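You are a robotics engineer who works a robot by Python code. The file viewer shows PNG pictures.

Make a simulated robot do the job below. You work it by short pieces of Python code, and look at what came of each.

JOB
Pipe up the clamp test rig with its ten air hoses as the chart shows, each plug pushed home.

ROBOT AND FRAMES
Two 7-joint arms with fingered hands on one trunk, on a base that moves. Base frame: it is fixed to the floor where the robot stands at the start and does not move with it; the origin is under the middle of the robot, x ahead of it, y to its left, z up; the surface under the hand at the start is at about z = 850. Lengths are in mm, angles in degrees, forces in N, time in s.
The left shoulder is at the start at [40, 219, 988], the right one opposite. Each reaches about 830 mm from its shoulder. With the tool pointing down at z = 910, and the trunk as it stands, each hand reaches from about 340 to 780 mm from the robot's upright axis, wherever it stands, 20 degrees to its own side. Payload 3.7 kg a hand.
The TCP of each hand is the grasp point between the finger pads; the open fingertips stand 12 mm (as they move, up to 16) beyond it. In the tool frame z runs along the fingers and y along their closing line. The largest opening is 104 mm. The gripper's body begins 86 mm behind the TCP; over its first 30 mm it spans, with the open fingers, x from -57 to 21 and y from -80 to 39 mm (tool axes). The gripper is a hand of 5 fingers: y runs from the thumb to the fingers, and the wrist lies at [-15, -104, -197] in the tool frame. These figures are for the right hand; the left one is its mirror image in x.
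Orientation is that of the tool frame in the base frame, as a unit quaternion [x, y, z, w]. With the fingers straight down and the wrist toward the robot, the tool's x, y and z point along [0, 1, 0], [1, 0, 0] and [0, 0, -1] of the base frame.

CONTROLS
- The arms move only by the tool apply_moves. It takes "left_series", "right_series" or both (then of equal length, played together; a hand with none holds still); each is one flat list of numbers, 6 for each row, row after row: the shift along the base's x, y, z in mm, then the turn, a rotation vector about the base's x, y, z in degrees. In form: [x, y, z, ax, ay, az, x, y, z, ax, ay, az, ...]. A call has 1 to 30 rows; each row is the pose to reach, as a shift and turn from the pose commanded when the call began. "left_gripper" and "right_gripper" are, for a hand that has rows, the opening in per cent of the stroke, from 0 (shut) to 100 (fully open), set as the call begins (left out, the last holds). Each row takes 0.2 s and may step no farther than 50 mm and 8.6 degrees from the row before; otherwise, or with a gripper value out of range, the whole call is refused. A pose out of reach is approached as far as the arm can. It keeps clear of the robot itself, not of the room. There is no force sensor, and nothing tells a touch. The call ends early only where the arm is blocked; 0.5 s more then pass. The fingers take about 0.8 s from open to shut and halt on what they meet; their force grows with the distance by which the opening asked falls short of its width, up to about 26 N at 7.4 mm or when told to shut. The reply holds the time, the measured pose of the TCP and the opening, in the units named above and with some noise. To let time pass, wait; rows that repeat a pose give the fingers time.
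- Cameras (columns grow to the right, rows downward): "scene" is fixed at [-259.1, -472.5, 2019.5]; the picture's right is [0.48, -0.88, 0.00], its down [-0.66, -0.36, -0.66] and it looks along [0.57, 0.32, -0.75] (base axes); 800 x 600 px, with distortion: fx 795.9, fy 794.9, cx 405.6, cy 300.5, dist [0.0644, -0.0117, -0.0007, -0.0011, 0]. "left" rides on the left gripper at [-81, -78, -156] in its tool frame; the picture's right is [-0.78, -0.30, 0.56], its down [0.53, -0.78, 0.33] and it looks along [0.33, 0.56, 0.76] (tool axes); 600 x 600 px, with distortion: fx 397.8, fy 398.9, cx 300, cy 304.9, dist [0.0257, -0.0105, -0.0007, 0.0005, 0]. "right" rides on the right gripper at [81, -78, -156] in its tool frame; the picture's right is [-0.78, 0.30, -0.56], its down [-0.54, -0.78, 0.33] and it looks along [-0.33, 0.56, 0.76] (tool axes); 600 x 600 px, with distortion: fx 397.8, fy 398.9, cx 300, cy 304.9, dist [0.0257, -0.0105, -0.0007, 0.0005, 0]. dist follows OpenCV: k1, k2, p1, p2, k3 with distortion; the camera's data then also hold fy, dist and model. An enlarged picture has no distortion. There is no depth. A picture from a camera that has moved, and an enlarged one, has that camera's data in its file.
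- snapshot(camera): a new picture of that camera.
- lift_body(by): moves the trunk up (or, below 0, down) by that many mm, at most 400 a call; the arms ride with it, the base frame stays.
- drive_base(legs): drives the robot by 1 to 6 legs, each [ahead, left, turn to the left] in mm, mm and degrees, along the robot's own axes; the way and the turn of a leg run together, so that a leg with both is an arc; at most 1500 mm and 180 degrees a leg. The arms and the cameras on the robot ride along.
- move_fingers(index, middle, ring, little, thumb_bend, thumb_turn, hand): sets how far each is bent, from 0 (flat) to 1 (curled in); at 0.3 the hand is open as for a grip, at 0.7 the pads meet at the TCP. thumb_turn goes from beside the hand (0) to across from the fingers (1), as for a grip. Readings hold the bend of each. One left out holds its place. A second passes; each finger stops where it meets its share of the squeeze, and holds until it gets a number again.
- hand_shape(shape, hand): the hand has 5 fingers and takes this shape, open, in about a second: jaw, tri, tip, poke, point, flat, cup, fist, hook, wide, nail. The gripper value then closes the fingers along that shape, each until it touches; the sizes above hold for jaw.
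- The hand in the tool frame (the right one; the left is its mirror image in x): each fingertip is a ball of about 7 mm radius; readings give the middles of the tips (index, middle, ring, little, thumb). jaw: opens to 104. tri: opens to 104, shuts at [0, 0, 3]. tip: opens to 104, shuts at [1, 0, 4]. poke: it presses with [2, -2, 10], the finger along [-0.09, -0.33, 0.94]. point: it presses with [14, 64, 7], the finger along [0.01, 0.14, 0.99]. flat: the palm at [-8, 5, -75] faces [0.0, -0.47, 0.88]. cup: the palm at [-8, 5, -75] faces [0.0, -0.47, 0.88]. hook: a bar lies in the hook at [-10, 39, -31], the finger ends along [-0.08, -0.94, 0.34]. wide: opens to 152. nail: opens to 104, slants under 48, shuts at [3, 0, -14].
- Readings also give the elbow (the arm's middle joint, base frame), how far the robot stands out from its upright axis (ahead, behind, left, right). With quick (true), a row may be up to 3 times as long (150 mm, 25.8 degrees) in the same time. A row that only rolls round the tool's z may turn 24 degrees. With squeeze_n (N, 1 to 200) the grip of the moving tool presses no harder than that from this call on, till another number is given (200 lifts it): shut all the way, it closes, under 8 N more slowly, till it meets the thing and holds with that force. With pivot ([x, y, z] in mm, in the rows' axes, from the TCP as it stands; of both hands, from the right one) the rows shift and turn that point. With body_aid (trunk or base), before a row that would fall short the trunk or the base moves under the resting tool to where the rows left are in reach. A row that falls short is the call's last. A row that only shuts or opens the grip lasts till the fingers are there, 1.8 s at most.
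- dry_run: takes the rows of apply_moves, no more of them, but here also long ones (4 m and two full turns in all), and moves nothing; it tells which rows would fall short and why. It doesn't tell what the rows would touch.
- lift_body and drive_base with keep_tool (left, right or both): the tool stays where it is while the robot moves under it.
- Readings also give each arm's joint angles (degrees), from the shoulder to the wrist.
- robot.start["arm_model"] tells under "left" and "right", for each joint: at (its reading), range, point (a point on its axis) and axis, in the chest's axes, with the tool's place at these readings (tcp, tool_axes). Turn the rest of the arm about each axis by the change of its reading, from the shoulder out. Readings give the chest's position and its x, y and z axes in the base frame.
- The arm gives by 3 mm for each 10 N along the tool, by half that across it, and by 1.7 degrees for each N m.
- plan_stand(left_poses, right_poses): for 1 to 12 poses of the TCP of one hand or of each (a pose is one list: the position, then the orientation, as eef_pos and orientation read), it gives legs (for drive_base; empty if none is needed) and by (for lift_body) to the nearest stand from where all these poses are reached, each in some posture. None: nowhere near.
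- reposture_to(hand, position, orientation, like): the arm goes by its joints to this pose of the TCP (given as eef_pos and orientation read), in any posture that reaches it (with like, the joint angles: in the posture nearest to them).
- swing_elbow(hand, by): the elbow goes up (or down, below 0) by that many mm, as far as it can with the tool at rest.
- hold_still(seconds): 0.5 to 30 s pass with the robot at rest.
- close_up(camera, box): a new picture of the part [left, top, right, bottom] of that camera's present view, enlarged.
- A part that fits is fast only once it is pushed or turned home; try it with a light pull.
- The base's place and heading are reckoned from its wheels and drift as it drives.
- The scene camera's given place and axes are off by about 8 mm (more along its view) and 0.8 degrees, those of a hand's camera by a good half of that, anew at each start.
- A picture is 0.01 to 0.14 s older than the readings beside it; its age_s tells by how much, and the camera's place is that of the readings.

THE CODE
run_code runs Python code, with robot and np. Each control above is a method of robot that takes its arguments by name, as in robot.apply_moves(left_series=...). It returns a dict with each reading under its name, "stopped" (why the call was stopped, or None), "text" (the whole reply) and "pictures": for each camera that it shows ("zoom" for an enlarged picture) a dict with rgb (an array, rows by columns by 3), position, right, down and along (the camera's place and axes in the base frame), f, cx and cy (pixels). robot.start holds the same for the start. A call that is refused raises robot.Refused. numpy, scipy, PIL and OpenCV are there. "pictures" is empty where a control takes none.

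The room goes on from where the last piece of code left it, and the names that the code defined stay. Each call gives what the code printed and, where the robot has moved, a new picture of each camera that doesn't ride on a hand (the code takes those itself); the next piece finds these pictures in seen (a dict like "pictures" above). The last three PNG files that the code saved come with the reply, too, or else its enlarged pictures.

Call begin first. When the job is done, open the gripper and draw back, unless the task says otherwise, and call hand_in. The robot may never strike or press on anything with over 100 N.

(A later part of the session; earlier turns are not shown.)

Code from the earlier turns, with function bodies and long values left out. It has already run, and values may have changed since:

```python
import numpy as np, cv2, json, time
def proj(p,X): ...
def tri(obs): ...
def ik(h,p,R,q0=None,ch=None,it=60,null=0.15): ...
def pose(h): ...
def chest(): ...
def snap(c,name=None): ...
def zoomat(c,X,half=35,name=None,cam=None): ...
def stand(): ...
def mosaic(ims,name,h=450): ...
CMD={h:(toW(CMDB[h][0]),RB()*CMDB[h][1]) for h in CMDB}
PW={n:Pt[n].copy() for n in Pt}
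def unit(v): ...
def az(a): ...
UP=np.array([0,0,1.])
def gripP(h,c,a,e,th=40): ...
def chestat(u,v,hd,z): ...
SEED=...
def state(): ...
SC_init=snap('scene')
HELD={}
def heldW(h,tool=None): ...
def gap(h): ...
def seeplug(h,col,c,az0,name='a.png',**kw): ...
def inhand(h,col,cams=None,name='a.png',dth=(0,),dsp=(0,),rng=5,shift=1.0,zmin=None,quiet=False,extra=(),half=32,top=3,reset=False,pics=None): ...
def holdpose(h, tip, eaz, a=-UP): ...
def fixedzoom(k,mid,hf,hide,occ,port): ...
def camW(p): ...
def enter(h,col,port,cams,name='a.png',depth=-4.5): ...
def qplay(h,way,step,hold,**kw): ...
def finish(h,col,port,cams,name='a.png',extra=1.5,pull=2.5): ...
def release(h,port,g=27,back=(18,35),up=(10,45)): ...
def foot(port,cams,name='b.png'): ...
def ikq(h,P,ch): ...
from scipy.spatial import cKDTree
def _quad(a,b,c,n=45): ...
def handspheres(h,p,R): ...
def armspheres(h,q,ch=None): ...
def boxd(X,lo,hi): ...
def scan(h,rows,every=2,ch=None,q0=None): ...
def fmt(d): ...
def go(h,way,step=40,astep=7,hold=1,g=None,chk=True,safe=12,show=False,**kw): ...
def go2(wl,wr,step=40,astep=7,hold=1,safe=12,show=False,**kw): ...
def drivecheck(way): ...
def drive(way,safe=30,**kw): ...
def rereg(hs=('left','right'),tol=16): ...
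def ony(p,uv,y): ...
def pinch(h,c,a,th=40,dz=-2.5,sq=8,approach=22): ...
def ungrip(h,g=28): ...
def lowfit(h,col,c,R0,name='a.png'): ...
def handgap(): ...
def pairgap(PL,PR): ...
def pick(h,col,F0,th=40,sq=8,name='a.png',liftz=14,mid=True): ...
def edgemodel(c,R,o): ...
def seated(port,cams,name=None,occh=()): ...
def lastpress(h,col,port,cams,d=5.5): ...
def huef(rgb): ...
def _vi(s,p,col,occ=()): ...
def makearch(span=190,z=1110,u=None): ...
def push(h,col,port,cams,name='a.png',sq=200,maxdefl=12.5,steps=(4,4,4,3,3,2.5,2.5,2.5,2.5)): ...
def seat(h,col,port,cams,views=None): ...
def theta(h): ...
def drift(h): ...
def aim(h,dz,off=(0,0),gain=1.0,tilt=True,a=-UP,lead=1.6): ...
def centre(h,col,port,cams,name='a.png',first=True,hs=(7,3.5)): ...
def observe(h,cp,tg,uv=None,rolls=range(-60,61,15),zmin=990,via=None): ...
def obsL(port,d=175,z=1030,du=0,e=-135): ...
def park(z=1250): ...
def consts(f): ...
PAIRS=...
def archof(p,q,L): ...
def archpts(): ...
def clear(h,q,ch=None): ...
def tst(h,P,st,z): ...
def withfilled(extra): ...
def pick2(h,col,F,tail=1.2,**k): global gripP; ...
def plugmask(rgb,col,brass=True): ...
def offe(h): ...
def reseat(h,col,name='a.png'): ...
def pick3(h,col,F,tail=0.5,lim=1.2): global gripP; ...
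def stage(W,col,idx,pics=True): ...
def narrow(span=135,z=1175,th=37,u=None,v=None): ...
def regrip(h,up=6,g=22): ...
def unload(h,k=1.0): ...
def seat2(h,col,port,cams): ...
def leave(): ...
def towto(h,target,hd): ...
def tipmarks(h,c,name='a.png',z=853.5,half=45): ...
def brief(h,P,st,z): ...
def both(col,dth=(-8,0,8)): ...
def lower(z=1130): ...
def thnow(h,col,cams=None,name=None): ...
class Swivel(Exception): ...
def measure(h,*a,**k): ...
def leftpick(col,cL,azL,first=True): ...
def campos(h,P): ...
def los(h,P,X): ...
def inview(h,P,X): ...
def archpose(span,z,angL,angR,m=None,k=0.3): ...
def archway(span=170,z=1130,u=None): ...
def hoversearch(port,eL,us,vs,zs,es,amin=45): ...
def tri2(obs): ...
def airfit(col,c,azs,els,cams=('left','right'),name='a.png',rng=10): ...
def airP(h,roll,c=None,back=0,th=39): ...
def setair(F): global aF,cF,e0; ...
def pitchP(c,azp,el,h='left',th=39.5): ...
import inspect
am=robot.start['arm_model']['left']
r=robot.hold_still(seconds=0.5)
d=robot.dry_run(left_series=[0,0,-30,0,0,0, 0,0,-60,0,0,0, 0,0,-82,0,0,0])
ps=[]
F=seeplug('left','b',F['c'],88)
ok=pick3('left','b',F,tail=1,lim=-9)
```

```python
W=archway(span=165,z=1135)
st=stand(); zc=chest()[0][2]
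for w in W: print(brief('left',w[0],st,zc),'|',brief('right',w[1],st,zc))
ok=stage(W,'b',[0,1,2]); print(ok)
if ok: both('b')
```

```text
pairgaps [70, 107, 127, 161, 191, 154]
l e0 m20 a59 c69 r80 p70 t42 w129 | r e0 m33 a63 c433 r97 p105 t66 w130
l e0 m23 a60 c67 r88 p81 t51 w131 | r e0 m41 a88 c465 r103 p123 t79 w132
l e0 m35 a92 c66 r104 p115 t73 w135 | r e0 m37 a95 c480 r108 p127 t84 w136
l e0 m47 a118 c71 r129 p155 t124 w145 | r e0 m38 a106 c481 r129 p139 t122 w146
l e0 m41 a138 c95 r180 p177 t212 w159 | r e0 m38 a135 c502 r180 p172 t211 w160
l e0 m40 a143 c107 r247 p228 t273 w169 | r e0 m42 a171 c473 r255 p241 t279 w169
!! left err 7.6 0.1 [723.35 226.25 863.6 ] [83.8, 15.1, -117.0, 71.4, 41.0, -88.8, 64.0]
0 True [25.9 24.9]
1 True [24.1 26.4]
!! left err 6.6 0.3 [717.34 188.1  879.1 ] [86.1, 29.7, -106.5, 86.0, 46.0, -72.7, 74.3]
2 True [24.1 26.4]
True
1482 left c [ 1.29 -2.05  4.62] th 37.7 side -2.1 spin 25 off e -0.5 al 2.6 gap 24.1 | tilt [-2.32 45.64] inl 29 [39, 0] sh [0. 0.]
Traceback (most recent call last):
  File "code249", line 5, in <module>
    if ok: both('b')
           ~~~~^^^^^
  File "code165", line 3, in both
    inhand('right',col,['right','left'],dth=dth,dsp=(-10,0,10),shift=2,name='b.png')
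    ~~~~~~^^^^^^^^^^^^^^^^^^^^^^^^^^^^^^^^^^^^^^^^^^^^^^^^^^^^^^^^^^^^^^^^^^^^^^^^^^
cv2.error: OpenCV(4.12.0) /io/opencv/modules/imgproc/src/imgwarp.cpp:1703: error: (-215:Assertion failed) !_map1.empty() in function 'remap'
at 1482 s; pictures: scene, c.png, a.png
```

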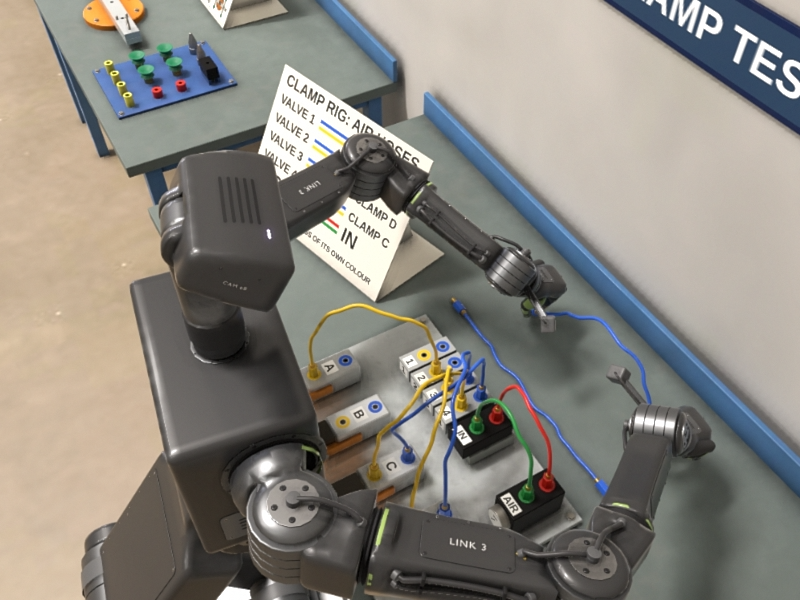

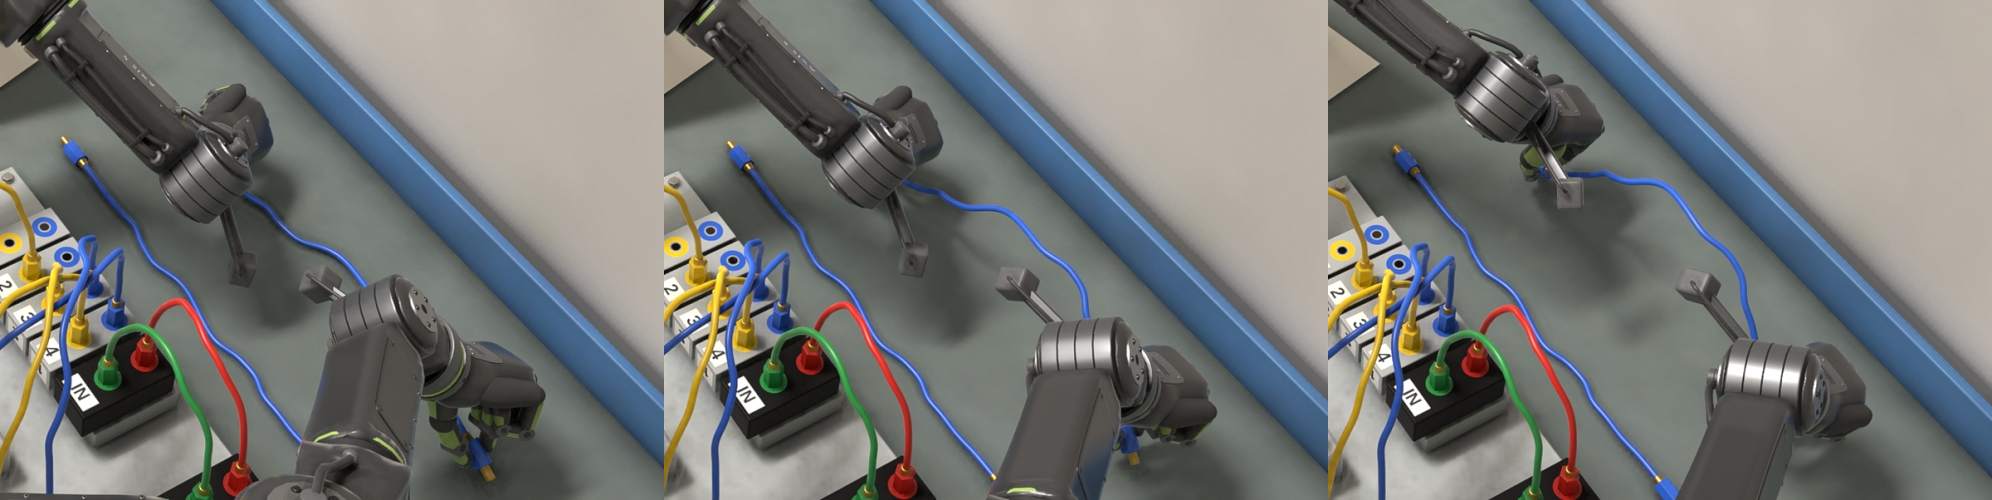

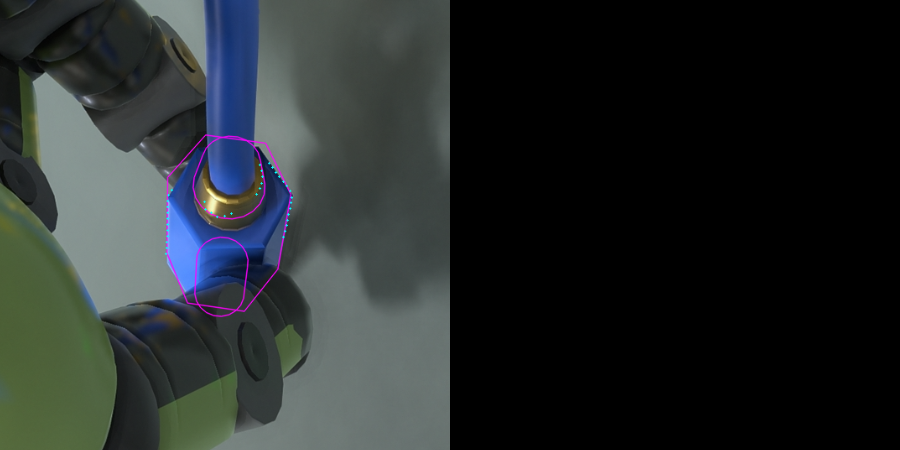

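```python
print(pose('left')[0]-CMD['left'][0], pose('right')[0]-CMD['right'][0])
inhand('right','b',['right'],dth=(-8,0,8),dsp=(-10,0,10),shift=2,name='b.png')
s=robot.snapshot(camera='scene')['pictures']['scene']['rgb']
print(type(SC_init))
a0=SC_init['rgb'] if isinstance(SC_init,dict) else SC_init
from PIL import Image
Image.fromarray(np.hstack([a0[40:320,230:470],s[40:320,230:470],(a0[40:320,230:470]//2+s[40:320,230:470]//2)])).resize((1440,560)).save('/tmp/c.png')
```

```text
[ 2.54 -4.06 -4.47] [1.09 0.69 1.05]
1482 right c [-2.77 -0.7   5.8 ] th 46.0 side -3.5 spin -16 off e 0.0 al 4.2 gap 26.4 | tilt [ -3.7  -34.32] inl 35 [39] sh []
<class 'dict'>
at 1482 s; pictures: b.png, c.png
```

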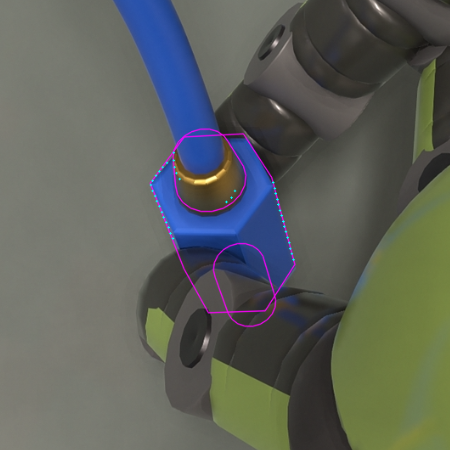

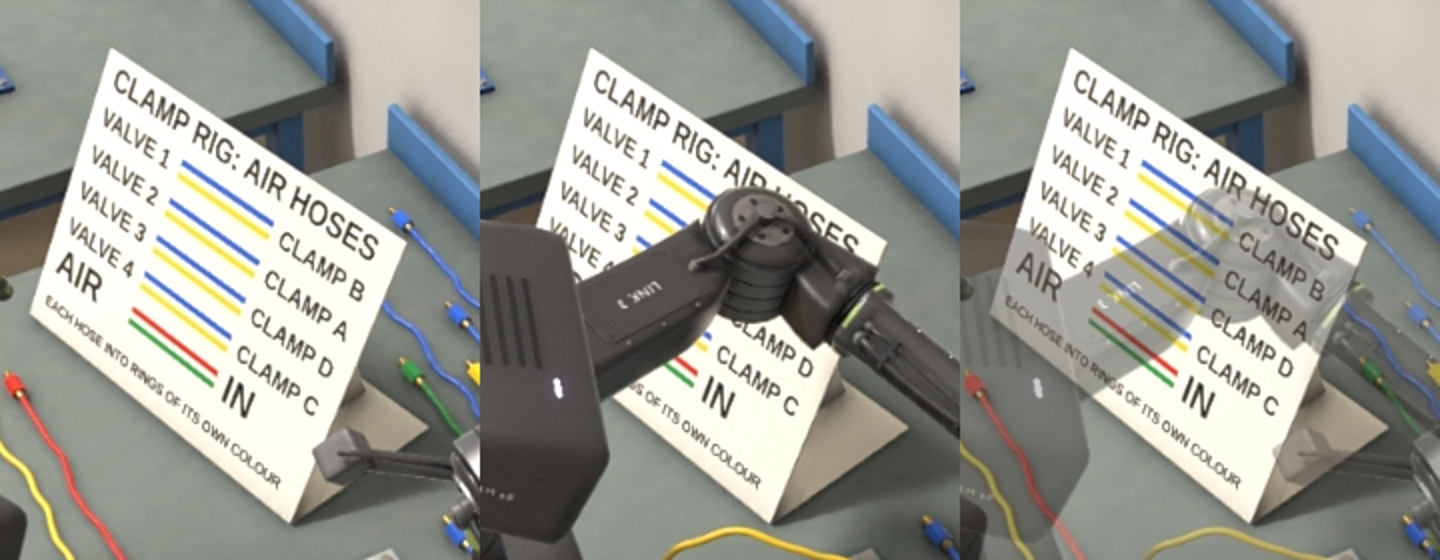

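```python
CMD['left']=(CMD['left'][0]+np.array([1.7,-2.2,-5.3]),CMD['left'][1])
ok=stage(W,'b',[3,4,5],pics=False); print(ok, pose('left')[0]-CMD['left'][0], pose('right')[0]-CMD['right'][0])
if ok: both('b')
```

```text
3 True [24.1 26.4]
4 True [24.7 26.4]
5 True [24.1 26.4]
True [ 0.17  0.65 -2.08] [-0.63  0.75  0.82]
1488 left c [-0.93 -1.59  3.78] th 35.3 side 0.7 spin 14 off e 0.6 al 0.4 gap 24.1 | tilt [ 0.61 -3.59] inl 114 [36, 94] sh [-0.52  1.18]
1488 right c [-1.   -0.37  3.96] th 44.5 side -3.3 spin -11 off e -0.1 al 1.6 gap 26.4 | tilt [-3.34 -5.56] inl 90 [35, 70] sh [ 0.07 -1.25]
at 1489 s; pictures: scene, a.png, b.png
```

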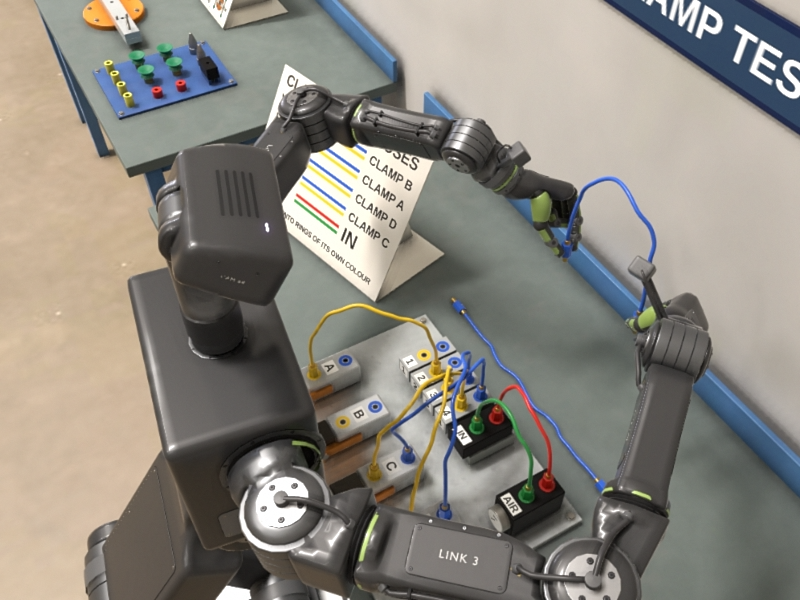

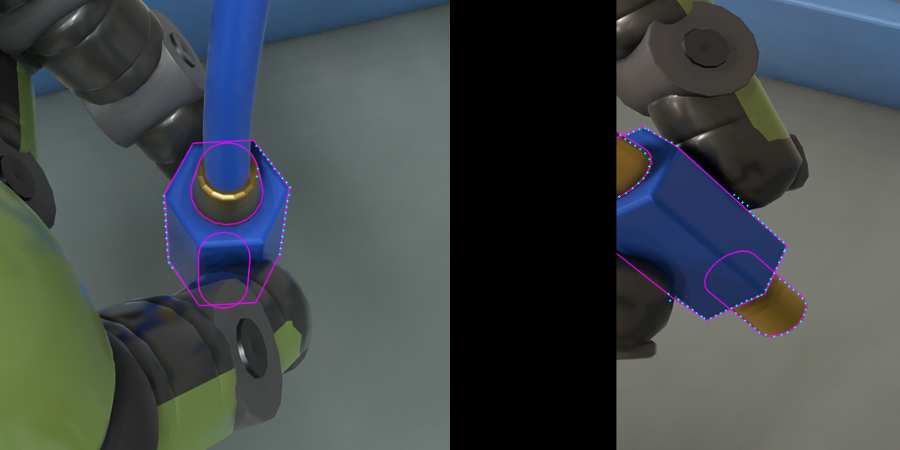

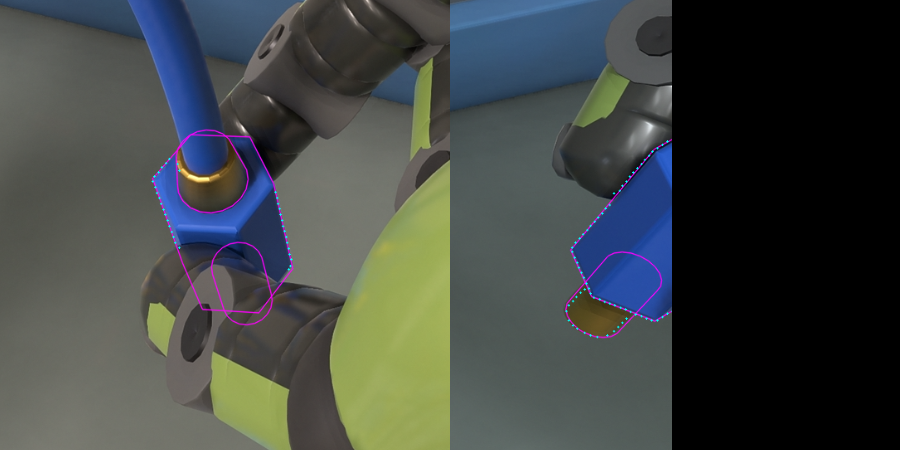

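```python
CMD['left']=(CMD['left'][0]+np.array([0,0,-1.5]),CMD['left'][1])
print(narrow(u=680,v=0,z=1185,span=130,th=37), gap('left'),gap('right'))
```

```text
left chart 131 rig 254 top 302 wall 170 plugs 239 arch 152
right chart 475 rig 267 top 308 wall 170 plugs 251 arch 179
True 24.130685858466602 26.361714663503967
at 1490 s; pictures: scene
```

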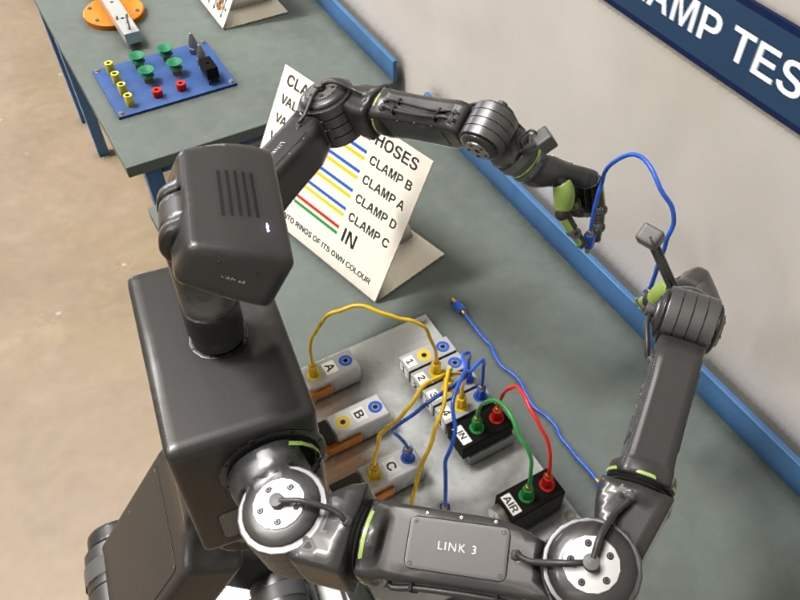

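```python
print(drivecheck([(-170,90,-8),(-190,220,-15)]))
r=drive([(-170,90,-8)]); print(stand(),gap('left'),gap('right'))
print(np.round(heldW('left',CMD['left'])[0]),np.round(heldW('right',CMD['right'])[0]))
```

```text
{'chart': np.float64(138.68547159424003), 'rig': np.float64(253.61244806078548), 'top': np.float64(301.80000528110213), 'wall': np.float64(168.72049001615233), 'plugs': np.float64(239.56286751786715), 'arch': 82.79038364652001}
drive chart 139 rig 254 top 302 wall 169 plugs 240 arch 88
stand [-174.68   91.53   -8.21]
[-174.68   91.53   -8.21] 24.130685858466602 26.361714663503967
[ 400.   66. 1187.] [ 403.  -62. 1182.]
at 1494 s; pictures: scene
```

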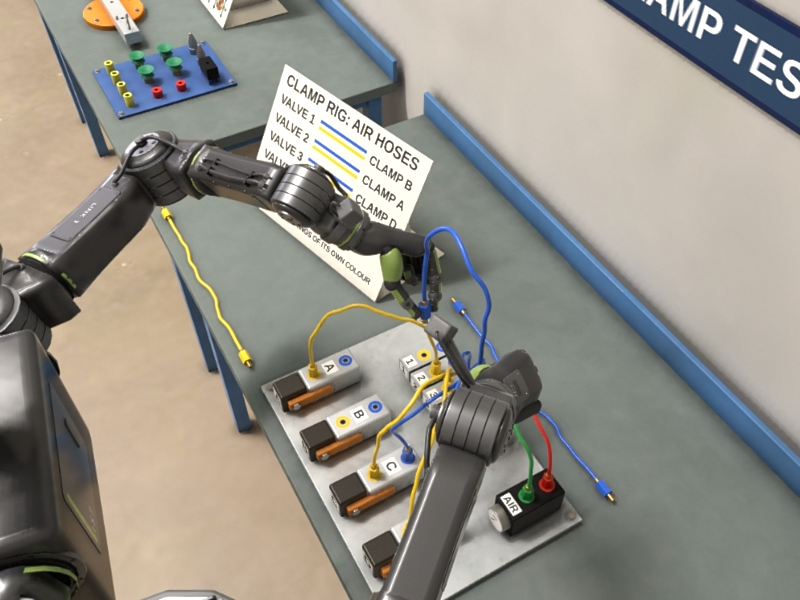

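```python
r=drive([(-190,220,-15)]); print(stand(),gap('left'),gap('right'))
lower(1130); print(gap('left'),gap('right'))
print(np.round(heldW('left',CMD['left'])[0]),np.round(heldW('right',CMD['right'])[0]))
rereg(); both('b')
for eL in (-135,-125):
    print(eL,tst('left',holdpose('left',PW['2b'],eL),stand(),1125))
    res=hoversearch('2b',eL,range(260,520,30),range(-80,260,30),(1030,1060,1090,1120,1150),(10,25,40,55,70,85),amin=35)
    for r_ in res[:12]: print(r_)
```

```text
drive chart 257 rig 268 top 336 wall 424 plugs 241 arch 82
stand [-190.07  218.68  -14.71]
[-190.07  218.68  -14.71] 24.440540092232006 25.396653322829764
24.605893602956183 25.396653322829764
[ 377.  133. 1186.] [ 369.    4. 1182.]
reg [['Bb'], ['Ab', 'By', 'Bb', '1y', '2b']] [ 0.58 -2.03  3.28] res 1.39
1501 left c [-0.3   0.08  3.75] th 31.4 side -0.1 spin 8 off e -0.6 al 0.7 gap 24.6 | tilt [-0.64 -5.55] inl 84 [19, 76] sh [-0.22  0.3 ]
1501 right c [-0.87 -0.34  4.21] th 35.8 side -3.2 spin -8 off e -0.6 al 1.8 gap 25.4 | tilt [-2.92  1.64] inl 88 [24, 79] sh [ 0.32 -1.42]
-135 [ 87   3 -52   2  97 -73 -30] e15 m0 el[ 213  343 1122] chart 93 rig 18 top 113 wall 322 plugs 2 arch 9
(17, 10, 51, 260, -50, 1060, 55, 40, 296, (np.float64(57.0), np.float64(283.0)), 484, 309)
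(17, 10, 50, 260, -20, 1060, 70, 43, 267, (np.float64(150.0), np.float64(239.0)), 482, 292)
(18, 9, 49, 260, -50, 1090, 55, 56, 292, (np.float64(71.0), np.float64(300.0)), 504, 309)
(15, 10, 48, 260, -20, 1060, 55, 45, 272, (np.float64(87.0), np.float64(276.0)), 474, 292)
(17, 9, 48, 260, -20, 1090, 70, 57, 262, (np.float64(159.0), np.float64(258.0)), 502, 292)
(18, 8, 47, 290, -20, 1090, 70, 38, 246, (np.float64(155.0), np.float64(277.0)), 483, 267)
(18, 8, 47, 260, -50, 1120, 55, 74, 290, (np.float64(84.0), np.float64(316.0)), 524, 309)
(17, 8, 48, 260, -20, 1120, 85, 70, 255, (np.float64(224.0), np.float64(252.0)), 527, 292)
(15, 9, 46, 260, -20, 1090, 55, 57, 267, (np.float64(99.0), np.float64(293.0)), 494, 292)
(17, 8, 46, 260, -20, 1120, 70, 70, 260, (np.float64(167.0), np.float64(274.0)), 523, 292)
(18, 7, 46, 290, -50, 1120, 55, 53, 272, (np.float64(84.0), np.float64(337.0)), 506, 286)
(16, 8, 45, 290, -20, 1090, 55, 39, 250, (np.float64(100.0), np.float64(314.0)), 475, 267)
-125 [ 79  15 -54  33  91 -64  -4] e0 m31 el[ 218  408 1077] chart 103 rig 20 top 115 wall 316 plugs 10 arch 16
(26, 15, 35, 470, -20, 1120, 55, 46, 183, (np.float64(118.0), np.float64(497.0)), 414, 162)
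(28, 14, 33, 470, -20, 1120, 40, 46, 175, (np.float64(115.0), np.float64(553.0)), 405, 162)
(27, 14, 32, 500, 10, 1120, 55, 40, 155, (np.float64(156.0), np.float64(522.0)), 397, 128)
(26, 15, 36, 440, 10, 1150, 85, 36, 164, (np.float64(202.0), np.float64(395.0)), 454, 144)
(25, 14, 33, 500, 40, 1150, 85, 44, 137, (np.float64(209.0), np.float64(457.0)), 428, 98)
(27, 14, 35, 440, -50, 1150, 40, 63, 210, (np.float64(85.0), np.float64(544.0)), 451, 199)
(26, 14, 34, 470, -20, 1150, 55, 63, 184, (np.float64(131.0), np.float64(503.0)), 441, 162)
(27, 14, 33, 470, 10, 1150, 70, 45, 158, (np.float64(174.0), np.float64(454.0)), 439, 133)
(26, 14, 34, 440, -20, 1150, 55, 50, 185, (np.float64(129.0), np.float64(471.0)), 450, 171)
(28, 13, 32, 470, -20, 1150, 40, 63, 179, (np.float64(129.0), np.float64(556.0)), 433, 162)
(28, 13, 31, 500, 10, 1150, 55, 57, 158, (np.float64(167.0), np.float64(527.0)), 425, 128)
(25, 13, 33, 440, 10, 1150, 70, 36, 160, (np.float64(178.0), np.float64(424.0)), 448, 144)
at 1502 s; pictures: scene, a.png, b.png
```

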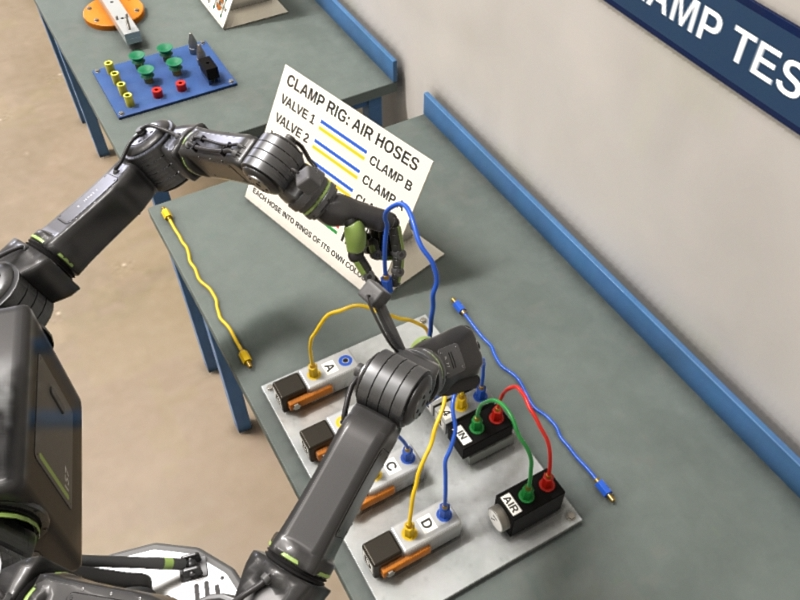

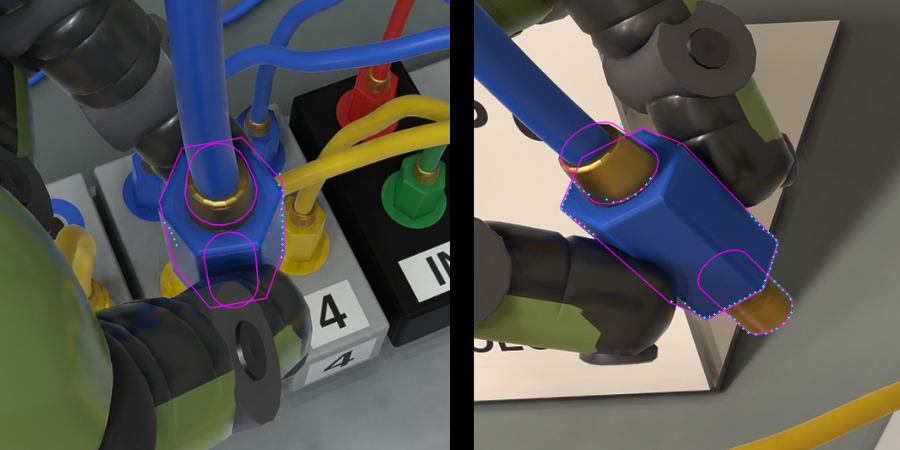

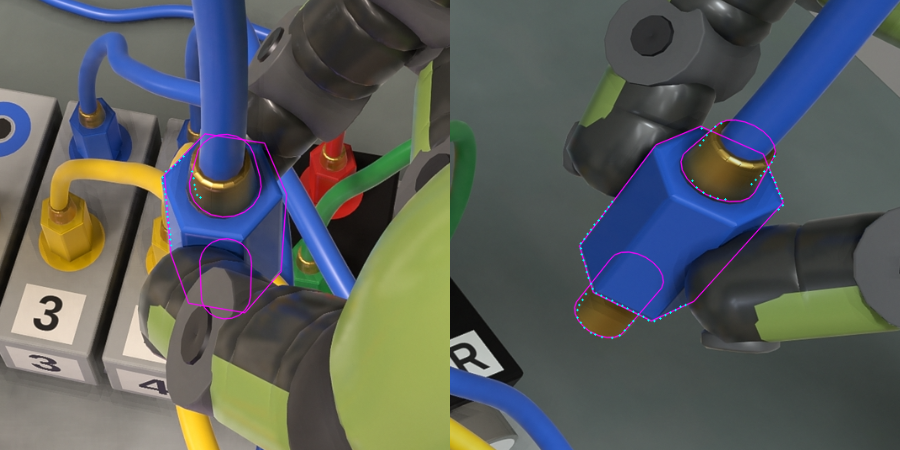

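```python
import cv2
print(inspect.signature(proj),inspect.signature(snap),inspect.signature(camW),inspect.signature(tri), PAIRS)
ims=[]
for c in ('scene','left','right'):
    Z=snap(c) if c!='scene' else zoomat('scene',np.array([400,120,960.]),260)
    im=np.ascontiguousarray(Z['rgb']).copy(); 
    uv=np.array([proj(Z,x) for x in archpts()]).reshape(-1,2)
    for p in uv:
        if np.all(np.abs(p)<3000): cv2.circle(im,(int(p[0]),int(p[1])),2,(255,0,255),-1)
    ims.append(im)
mosaic(ims,'a.png',660)
print({h:(np.round(HELD[h][0],1)) for h in ('left','right')} if 'HELD' in globals() else None)
for st in ((-190,220,-15),(-190,330,10),(-150,300,30)):
  for e in (20,40,60,80,100,120,140,160):
    print(st,e,brief('right',holdpose('right',PW['Ab'],e),st,1125))
```

```text
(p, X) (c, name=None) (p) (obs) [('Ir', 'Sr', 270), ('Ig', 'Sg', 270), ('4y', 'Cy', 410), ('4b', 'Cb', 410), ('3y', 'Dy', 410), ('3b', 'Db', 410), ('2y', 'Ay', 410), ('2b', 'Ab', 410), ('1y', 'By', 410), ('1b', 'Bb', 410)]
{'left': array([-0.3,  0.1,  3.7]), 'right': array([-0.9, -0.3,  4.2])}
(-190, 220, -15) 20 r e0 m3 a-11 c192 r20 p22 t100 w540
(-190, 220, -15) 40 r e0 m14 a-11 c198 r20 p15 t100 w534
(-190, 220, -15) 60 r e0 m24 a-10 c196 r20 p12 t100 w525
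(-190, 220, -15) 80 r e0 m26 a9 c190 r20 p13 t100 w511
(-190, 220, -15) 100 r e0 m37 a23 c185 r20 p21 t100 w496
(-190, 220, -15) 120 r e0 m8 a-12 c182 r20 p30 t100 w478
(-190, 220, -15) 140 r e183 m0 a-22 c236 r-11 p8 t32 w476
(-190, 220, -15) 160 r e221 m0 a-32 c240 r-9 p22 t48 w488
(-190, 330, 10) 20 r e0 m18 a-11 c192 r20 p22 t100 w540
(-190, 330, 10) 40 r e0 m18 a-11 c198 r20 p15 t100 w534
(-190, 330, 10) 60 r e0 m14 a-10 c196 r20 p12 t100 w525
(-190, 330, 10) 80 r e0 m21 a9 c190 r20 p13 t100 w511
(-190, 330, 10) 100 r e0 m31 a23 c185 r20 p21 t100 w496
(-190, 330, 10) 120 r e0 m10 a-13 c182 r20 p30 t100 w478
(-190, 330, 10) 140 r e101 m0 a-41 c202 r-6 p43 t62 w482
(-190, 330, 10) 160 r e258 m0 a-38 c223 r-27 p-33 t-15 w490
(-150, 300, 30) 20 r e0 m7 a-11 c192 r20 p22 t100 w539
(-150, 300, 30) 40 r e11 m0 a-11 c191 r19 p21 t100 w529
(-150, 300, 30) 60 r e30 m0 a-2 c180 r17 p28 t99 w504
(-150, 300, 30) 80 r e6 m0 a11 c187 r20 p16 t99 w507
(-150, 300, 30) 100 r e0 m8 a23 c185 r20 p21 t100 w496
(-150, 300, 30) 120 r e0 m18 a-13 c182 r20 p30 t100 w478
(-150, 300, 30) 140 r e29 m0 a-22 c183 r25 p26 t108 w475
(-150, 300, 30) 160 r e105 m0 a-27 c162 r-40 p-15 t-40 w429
at 1502 s; pictures: none, as the robot has not moved
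```

View /tmp/a.png

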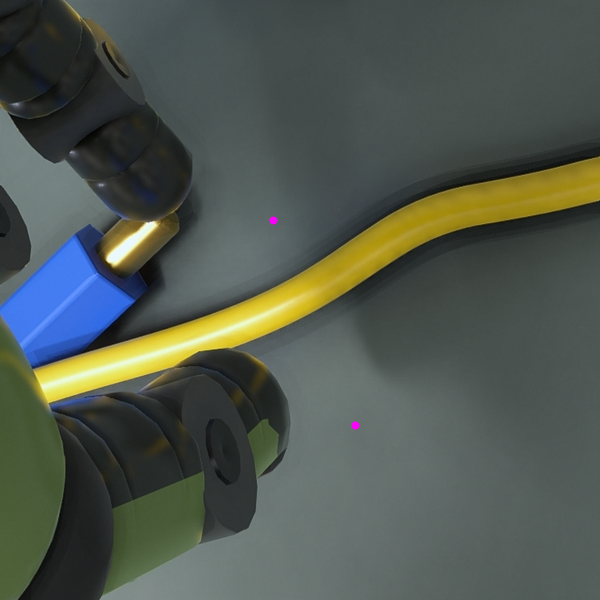

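```python
import os; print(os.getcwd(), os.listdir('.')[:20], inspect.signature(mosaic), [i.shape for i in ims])
Image.fromarray(np.hstack([np.array(Image.fromarray(i).resize((int(660*i.shape[1]/i.shape[0]),660))) for i in ims])).save('/tmp/d.png')
```

```text
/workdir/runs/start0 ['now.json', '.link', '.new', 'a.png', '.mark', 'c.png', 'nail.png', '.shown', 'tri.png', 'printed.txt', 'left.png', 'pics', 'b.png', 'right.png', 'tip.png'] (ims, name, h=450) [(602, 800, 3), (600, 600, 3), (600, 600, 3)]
at 1502 s; pictures: none, as the robot has not moved
```

View /tmp/d.png

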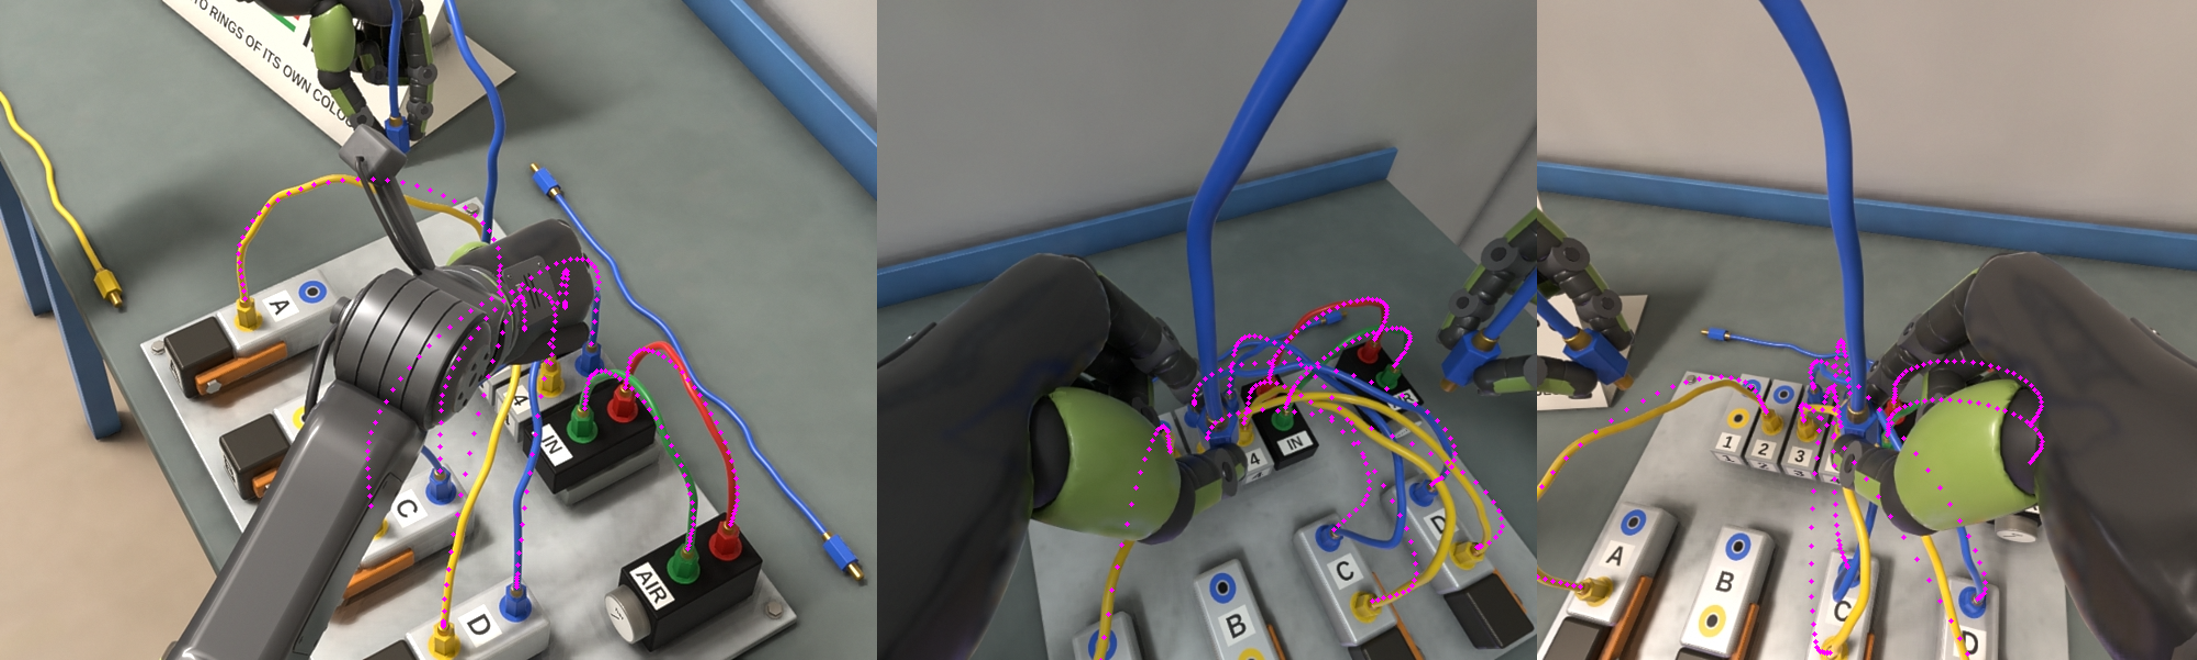

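```python
import time; t0=time.time()
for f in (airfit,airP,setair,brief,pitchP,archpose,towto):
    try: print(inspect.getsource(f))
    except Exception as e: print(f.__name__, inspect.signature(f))
for e in (0,-20,-35,-50,-65):
  P=gripP('right',PW['Ab']+[0,0,20],-UP,az(e),42); Xs,r=handspheres('right',*P)
  print('e',e,'hand-arch %.0f'%((cKDTree(archpts()).query(Xs)[0]-r).min()-3))
  for st in ((-260,400,-10),(-240,480,-20),(-200,550,-30),(-150,600,-45),(-250,600,-20),(-250,600,0),(-200,700,-30)):
    print('   ',st,brief('right',P,st,1150))
print(time.time()-t0)
```

```text
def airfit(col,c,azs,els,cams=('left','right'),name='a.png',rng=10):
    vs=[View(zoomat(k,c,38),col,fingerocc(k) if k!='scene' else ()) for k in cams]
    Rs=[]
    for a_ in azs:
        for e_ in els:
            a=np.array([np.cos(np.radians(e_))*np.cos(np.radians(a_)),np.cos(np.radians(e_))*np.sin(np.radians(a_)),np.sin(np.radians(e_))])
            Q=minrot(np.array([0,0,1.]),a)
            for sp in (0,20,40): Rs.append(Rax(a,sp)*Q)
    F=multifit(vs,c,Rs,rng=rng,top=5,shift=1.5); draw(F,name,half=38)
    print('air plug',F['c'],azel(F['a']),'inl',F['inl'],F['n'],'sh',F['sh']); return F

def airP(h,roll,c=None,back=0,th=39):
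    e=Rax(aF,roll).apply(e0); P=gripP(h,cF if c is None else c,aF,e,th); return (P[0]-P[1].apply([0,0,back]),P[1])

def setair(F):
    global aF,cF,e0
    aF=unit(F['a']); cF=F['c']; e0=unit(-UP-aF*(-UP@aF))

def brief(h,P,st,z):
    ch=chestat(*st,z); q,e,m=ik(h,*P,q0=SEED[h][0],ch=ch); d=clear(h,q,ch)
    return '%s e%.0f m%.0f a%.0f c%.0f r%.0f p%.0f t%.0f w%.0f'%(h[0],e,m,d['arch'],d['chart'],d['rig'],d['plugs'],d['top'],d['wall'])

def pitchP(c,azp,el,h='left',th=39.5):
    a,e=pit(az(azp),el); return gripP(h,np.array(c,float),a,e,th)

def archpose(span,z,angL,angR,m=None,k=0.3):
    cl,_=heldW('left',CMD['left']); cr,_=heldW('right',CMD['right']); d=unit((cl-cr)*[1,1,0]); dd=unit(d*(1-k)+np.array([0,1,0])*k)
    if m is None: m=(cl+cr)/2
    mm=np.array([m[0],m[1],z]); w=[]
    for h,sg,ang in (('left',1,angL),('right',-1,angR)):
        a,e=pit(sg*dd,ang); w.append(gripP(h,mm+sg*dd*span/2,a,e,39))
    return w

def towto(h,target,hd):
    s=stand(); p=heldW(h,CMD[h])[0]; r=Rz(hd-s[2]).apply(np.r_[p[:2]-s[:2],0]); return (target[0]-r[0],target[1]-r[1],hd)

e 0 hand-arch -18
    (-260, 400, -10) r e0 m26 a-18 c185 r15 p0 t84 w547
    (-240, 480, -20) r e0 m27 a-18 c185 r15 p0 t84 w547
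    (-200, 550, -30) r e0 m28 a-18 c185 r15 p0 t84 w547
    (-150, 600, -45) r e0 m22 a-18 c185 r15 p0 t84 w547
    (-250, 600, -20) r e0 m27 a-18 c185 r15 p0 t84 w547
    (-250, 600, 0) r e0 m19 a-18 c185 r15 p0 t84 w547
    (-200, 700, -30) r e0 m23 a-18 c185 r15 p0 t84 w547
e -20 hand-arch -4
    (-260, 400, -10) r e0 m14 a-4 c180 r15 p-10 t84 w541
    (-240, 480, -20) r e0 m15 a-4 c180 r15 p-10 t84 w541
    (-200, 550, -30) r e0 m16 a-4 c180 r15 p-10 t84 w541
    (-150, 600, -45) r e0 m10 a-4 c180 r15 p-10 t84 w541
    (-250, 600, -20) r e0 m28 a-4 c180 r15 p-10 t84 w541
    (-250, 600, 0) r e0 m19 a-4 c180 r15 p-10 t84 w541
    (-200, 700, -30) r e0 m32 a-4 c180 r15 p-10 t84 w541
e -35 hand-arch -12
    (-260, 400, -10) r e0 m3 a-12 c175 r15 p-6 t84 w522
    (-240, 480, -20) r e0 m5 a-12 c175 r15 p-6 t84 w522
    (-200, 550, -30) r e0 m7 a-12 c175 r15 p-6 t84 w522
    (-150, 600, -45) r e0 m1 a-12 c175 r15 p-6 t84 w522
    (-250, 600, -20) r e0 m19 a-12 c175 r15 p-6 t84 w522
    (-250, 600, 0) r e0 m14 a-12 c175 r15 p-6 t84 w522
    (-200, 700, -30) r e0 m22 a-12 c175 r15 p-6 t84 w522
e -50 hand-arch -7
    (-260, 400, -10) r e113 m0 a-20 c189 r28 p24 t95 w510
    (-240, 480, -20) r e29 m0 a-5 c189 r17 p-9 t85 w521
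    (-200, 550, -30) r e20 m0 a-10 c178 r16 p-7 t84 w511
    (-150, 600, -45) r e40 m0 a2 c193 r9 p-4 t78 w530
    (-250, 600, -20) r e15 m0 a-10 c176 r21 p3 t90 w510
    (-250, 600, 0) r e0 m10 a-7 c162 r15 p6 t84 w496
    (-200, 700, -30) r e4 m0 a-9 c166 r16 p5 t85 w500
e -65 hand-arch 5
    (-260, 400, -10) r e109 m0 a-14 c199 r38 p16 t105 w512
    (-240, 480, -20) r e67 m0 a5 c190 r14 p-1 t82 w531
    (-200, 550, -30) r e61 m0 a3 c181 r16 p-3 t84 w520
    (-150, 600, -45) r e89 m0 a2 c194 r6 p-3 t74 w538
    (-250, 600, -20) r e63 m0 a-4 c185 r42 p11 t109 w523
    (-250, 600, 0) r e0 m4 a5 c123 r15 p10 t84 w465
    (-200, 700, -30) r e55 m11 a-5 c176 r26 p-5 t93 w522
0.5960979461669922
at 1502 s; pictures: none, as the robot has not moved
```

```python
SCP=snap('scene')['position']; print(np.round(SCP))
def losscene(h,P,X,st,z):
    ch=chestat(*st,z); q=ik(h,*P,q0=SEED[h][0],ch=ch)[0]; Xs,r=armspheres(h,q,ch); d=unit(X-SCP); t=np.clip((Xs-SCP)@d,0,np.linalg.norm(X-SCP)-20)
    return (np.linalg.norm(Xs-(SCP+t[:,None]*d),axis=1)-r).min()
st=stand(); X=PW['2b']+[0,0,10]; res=[]
for u in (270,300,330):
  for v in (60,90,120,150):
    for z in (1000,1030,1060,1090):
      for e in (25,40,55,70):
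        P=gripP('right',np.array([u,v,z],float),-UP,az(e),38); Xs,r=handspheres('right',*P); a_=(cKDTree(archpts()).query(np.vstack([Xs,P[0]-[0,0,28]]))[0]-np.r_[r,5]).min()-3
        if a_>25: res.append((z,u,v,e,round(a_),round(los('right',P,X)),tuple(np.round(inview('right',P,X)).astype(int).tolist()),round(losscene('right',P,X,st,1125)),brief('right',P,st,1125)))
for r_ in sorted(res)[:45]: print(r_)
```

```text
[  30. -532. 2016.]
(1000, 270, 90, 25, 26, 2, (51, 286), 167, 'r e0 m23 a26 c373 r92 p73 t167 w617')
(1000, 270, 120, 25, 48, 5, (83, 266), 172, 'r e0 m26 a48 c352 r92 p92 t167 w617')
(1000, 270, 120, 40, 36, 3, (145, 229), 160, 'r e0 m21 a36 c357 r92 p84 t167 w609')
(1000, 270, 150, 25, 71, 9, (114, 247), 181, 'r e0 m26 a71 c333 r92 p93 t167 w617')
(1000, 270, 150, 40, 59, 6, (176, 217), 168, 'r e0 m24 a59 c337 r92 p97 t167 w612')
(1000, 270, 150, 55, 46, 4, (238, 199), 157, 'r e0 m21 a46 c337 r92 p90 t167 w586')
(1000, 270, 150, 70, 32, 2, (301, 192), 147, 'r e0 m23 a32 c333 r92 p84 t167 w552')
(1000, 300, 120, 25, 32, 5, (102, 283), 144, 'r e0 m29 a32 c335 r92 p83 t167 w587')
(1000, 300, 150, 25, 58, 9, (133, 263), 153, 'r e0 m26 a58 c314 r92 p91 t167 w587')
(1000, 300, 150, 40, 47, 7, (188, 235), 141, 'r e0 m30 a47 c318 r92 p91 t167 w582')
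(1000, 300, 150, 55, 31, 4, (245, 219), 129, 'r e0 m28 a31 c320 r92 p85 t167 w576')
(1000, 300, 150, 70, 27, 1, (302, 213), 120, 'r e0 m30 a27 c316 r92 p83 t167 w561')
(1000, 330, 150, 25, 46, 10, (153, 280), 126, 'r e0 m25 a46 c296 r92 p94 t167 w557')
(1000, 330, 150, 40, 38, 7, (202, 255), 113, 'r e0 m35 a38 c300 r92 p90 t167 w552')
(1000, 330, 150, 55, 31, 4, (253, 240), 102, 'r e0 m32 a31 c304 r92 p85 t167 w546')
(1030, 270, 90, 25, 31, 1, (69, 307), 158, 'r e0 m24 a31 c385 r122 p100 t197 w617')
(1030, 270, 90, 40, 26, 1, (126, 265), 145, 'r e0 m19 a26 c390 r122 p100 t197 w577')
(1030, 270, 120, 25, 55, 5, (99, 288), 165, 'r e0 m27 a55 c365 r122 p114 t197 w617')
(1030, 270, 120, 40, 45, 2, (156, 252), 152, 'r e0 m22 a45 c370 r122 p110 t197 w608')
(1030, 270, 120, 55, 32, 1, (214, 229), 141, 'r e0 m20 a32 c371 r122 p105 t197 w559')
(1030, 270, 150, 25, 70, 8, (127, 269), 176, 'r e0 m27 a70 c346 r122 p116 t197 w617')
(1030, 270, 150, 40, 65, 6, (184, 240), 163, 'r e0 m24 a65 c351 r122 p119 t197 w612')
(1030, 270, 150, 55, 52, 3, (243, 222), 152, 'r e0 m22 a52 c350 r122 p115 t197 w587')
(1030, 270, 150, 70, 36, 1, (302, 216), 143, 'r e0 m24 a36 c345 r122 p110 t197 w553')
(1030, 300, 120, 25, 39, 6, (117, 305), 137, 'r e0 m29 a39 c347 r122 p109 t197 w587')
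(1030, 300, 120, 40, 25, 4, (167, 271), 125, 'r e0 m28 a25 c351 r122 p104 t197 w582')
(1030, 300, 150, 25, 57, 9, (145, 285), 149, 'r e0 m27 a57 c327 r122 p114 t197 w587')
(1030, 300, 150, 40, 51, 7, (197, 258), 136, 'r e0 m31 a51 c331 r122 p116 t197 w582')
(1030, 300, 150, 55, 34, 4, (250, 242), 126, 'r e0 m29 a34 c332 r122 p110 t197 w576')
(1030, 330, 150, 25, 43, 10, (164, 302), 122, 'r e0 m26 a43 c309 r122 p117 t197 w557')
(1030, 330, 150, 40, 38, 7, (210, 278), 110, 'r e0 m36 a38 c313 r122 p114 t197 w552')
(1030, 330, 150, 55, 26, 4, (257, 263), 100, 'r e0 m35 a26 c316 r122 p111 t197 w546')
(1060, 270, 90, 25, 42, 2, (85, 326), 149, 'r e0 m25 a42 c398 r152 p128 t227 w617')
(1060, 270, 90, 40, 37, 3, (138, 285), 137, 'r e0 m21 a37 c402 r152 p128 t227 w577')
(1060, 270, 90, 55, 32, 4, (193, 257), 125, 'r e0 m20 a32 c405 r152 p128 t227 w536')
(1060, 270, 120, 25, 62, 5, (112, 307), 159, 'r e0 m28 a62 c378 r152 p140 t227 w617')
(1060, 270, 120, 40, 58, 3, (166, 272), 147, 'r e0 m23 a58 c383 r152 p137 t227 w606')
(1060, 270, 120, 55, 47, 2, (220, 250), 135, 'r e0 m22 a47 c383 r152 p133 t227 w560')
(1060, 270, 120, 70, 34, 3, (276, 238), 126, 'r e0 m24 a34 c379 r152 p129 t227 w533')
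(1060, 270, 150, 25, 72, 9, (138, 288), 172, 'r e0 m28 a72 c360 r152 p141 t227 w617')
(1060, 270, 150, 40, 76, 6, (192, 260), 160, 'r e0 m26 a76 c364 r152 p143 t227 w612')
(1060, 270, 150, 55, 63, 4, (247, 243), 149, 'r e0 m24 a63 c362 r152 p141 t227 w587')
(1060, 270, 150, 70, 47, 2, (303, 237), 139, 'r e0 m25 a47 c358 r152 p137 t227 w555')
(1060, 300, 120, 25, 48, 5, (129, 323), 132, 'r e0 m29 a48 c360 r152 p137 t227 w587')
(1060, 300, 120, 40, 39, 3, (176, 291), 120, 'r e0 m29 a39 c364 r152 p132 t227 w582')
at 1502 s; pictures: none, as the robot has not moved
```

```python
p='2b'
WL=[gripP('left',[440,165,1175],-UP,az(-115),33),holdpose('left',[PW[p][0],PW[p][1]+12,1130],-125),holdpose('left',[PW[p][0],PW[p][1]+8,1030],-125)]
WR=[gripP('right',[325,70,1175],-UP,az(58),37),gripP('right',[315,125,1150],-UP,az(38),38),gripP('right',[305,128,1060],-UP,az(35),38)]
print([round(pairgap(a,b)) for a,b in zip(WL,WR)])
ok=go2(WL[:2],WR[:2],step=22,astep=5,show=True); print(ok,gap('left'),gap('right'))
if ok:
    ok=go2(WL[2:],WR[2:],step=20,astep=5,show=True); print(ok,gap('left'),gap('right')); both('b')
```

```text
[128, 117, 148]
left chart 211 rig 228 top 280 wall 330 plugs 198 arch 85
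right chart 389 rig 242 top 317 wall 495 plugs 220 arch 80
['left hand would fall short: row 11, 12 (row 11: the arm is stretched; short by 12.0 mm and 2.0 degrees; the last pose is in reach with the trunk moved by 50.0 mm; with body_aid the robot looks for a place from which the rows are in reach)']
False 24.605893602956183 25.396653322829764
at 1502 s; pictures: scene
```

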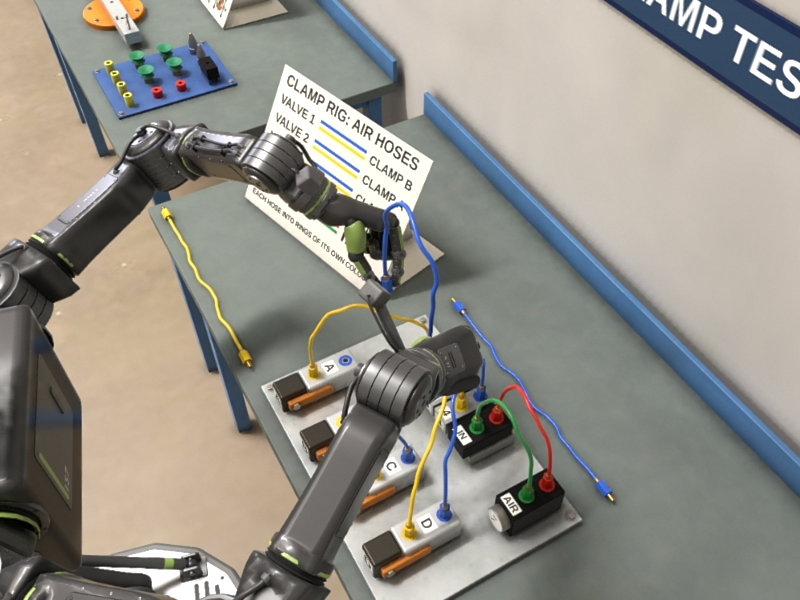

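```python
st2=(-145,208,-15)
for P in WL+[holdpose('left',PW[p]+[0,0,-12],-125)]: print(brief('left',P,st2,1130))
for P in WR+[gripP('right',[295,125,1010],-UP,az(35),38)]: print(brief('right',P,st2,1130))
drive([st2]); 
ok=go2(WL[:2],WR[:2],step=22,astep=5,show=True); print(ok,gap('left'),gap('right'))
if ok:
    ok=go2(WL[2:],WR[2:],step=20,astep=5,show=True); print(ok,gap('left'),gap('right')); both('b')
```

```text
l e0 m41 a89 c237 r255 p225 t261 w389
l e0 m36 a101 c210 r235 p206 t260 w316
l e0 m45 a35 c149 r135 p106 t198 w316
l e0 m52 a19 c98 r8 p10 t103 w316
r e0 m33 a82 c435 r267 p238 t343 w534
r e0 m31 a90 c389 r242 p220 t317 w568
r e0 m24 a44 c354 r152 p135 t227 w579
r e0 m20 a31 c341 r102 p91 t177 w589
drive chart 274 rig 268 top 282 wall 419 plugs 238 arch 91
stand [-143.98  205.96  -14.84]
left chart 210 rig 235 top 267 wall 316 plugs 206 arch 89
right chart 389 rig 242 top 317 wall 458 plugs 220 arch 79
True 24.62782978664584 24.337214302380627
left chart 148 rig 135 top 213 wall 316 plugs 106 arch 35
right chart 354 rig 152 top 227 wall 569 plugs 135 arch 44
True 24.62782978664584 25.027185219277058
1510 left c [-0.23  0.3   1.42] th 31.1 side -1.4 spin 10 off e -1.3 al -1.1 gap 24.6 | tilt [-1.19  0.16] inl 100 [34, 72] sh [-1.79 -1.48]
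1510 right c [ 1.97 -0.65  1.64] th 35.7 side -4.3 spin 3 off e -0.7 al -1.8 gap 25.0 | tilt [-0.73  4.65] inl 25 [30, 0] sh [0. 0.]
at 1510 s; pictures: scene, a.png, b.png
```

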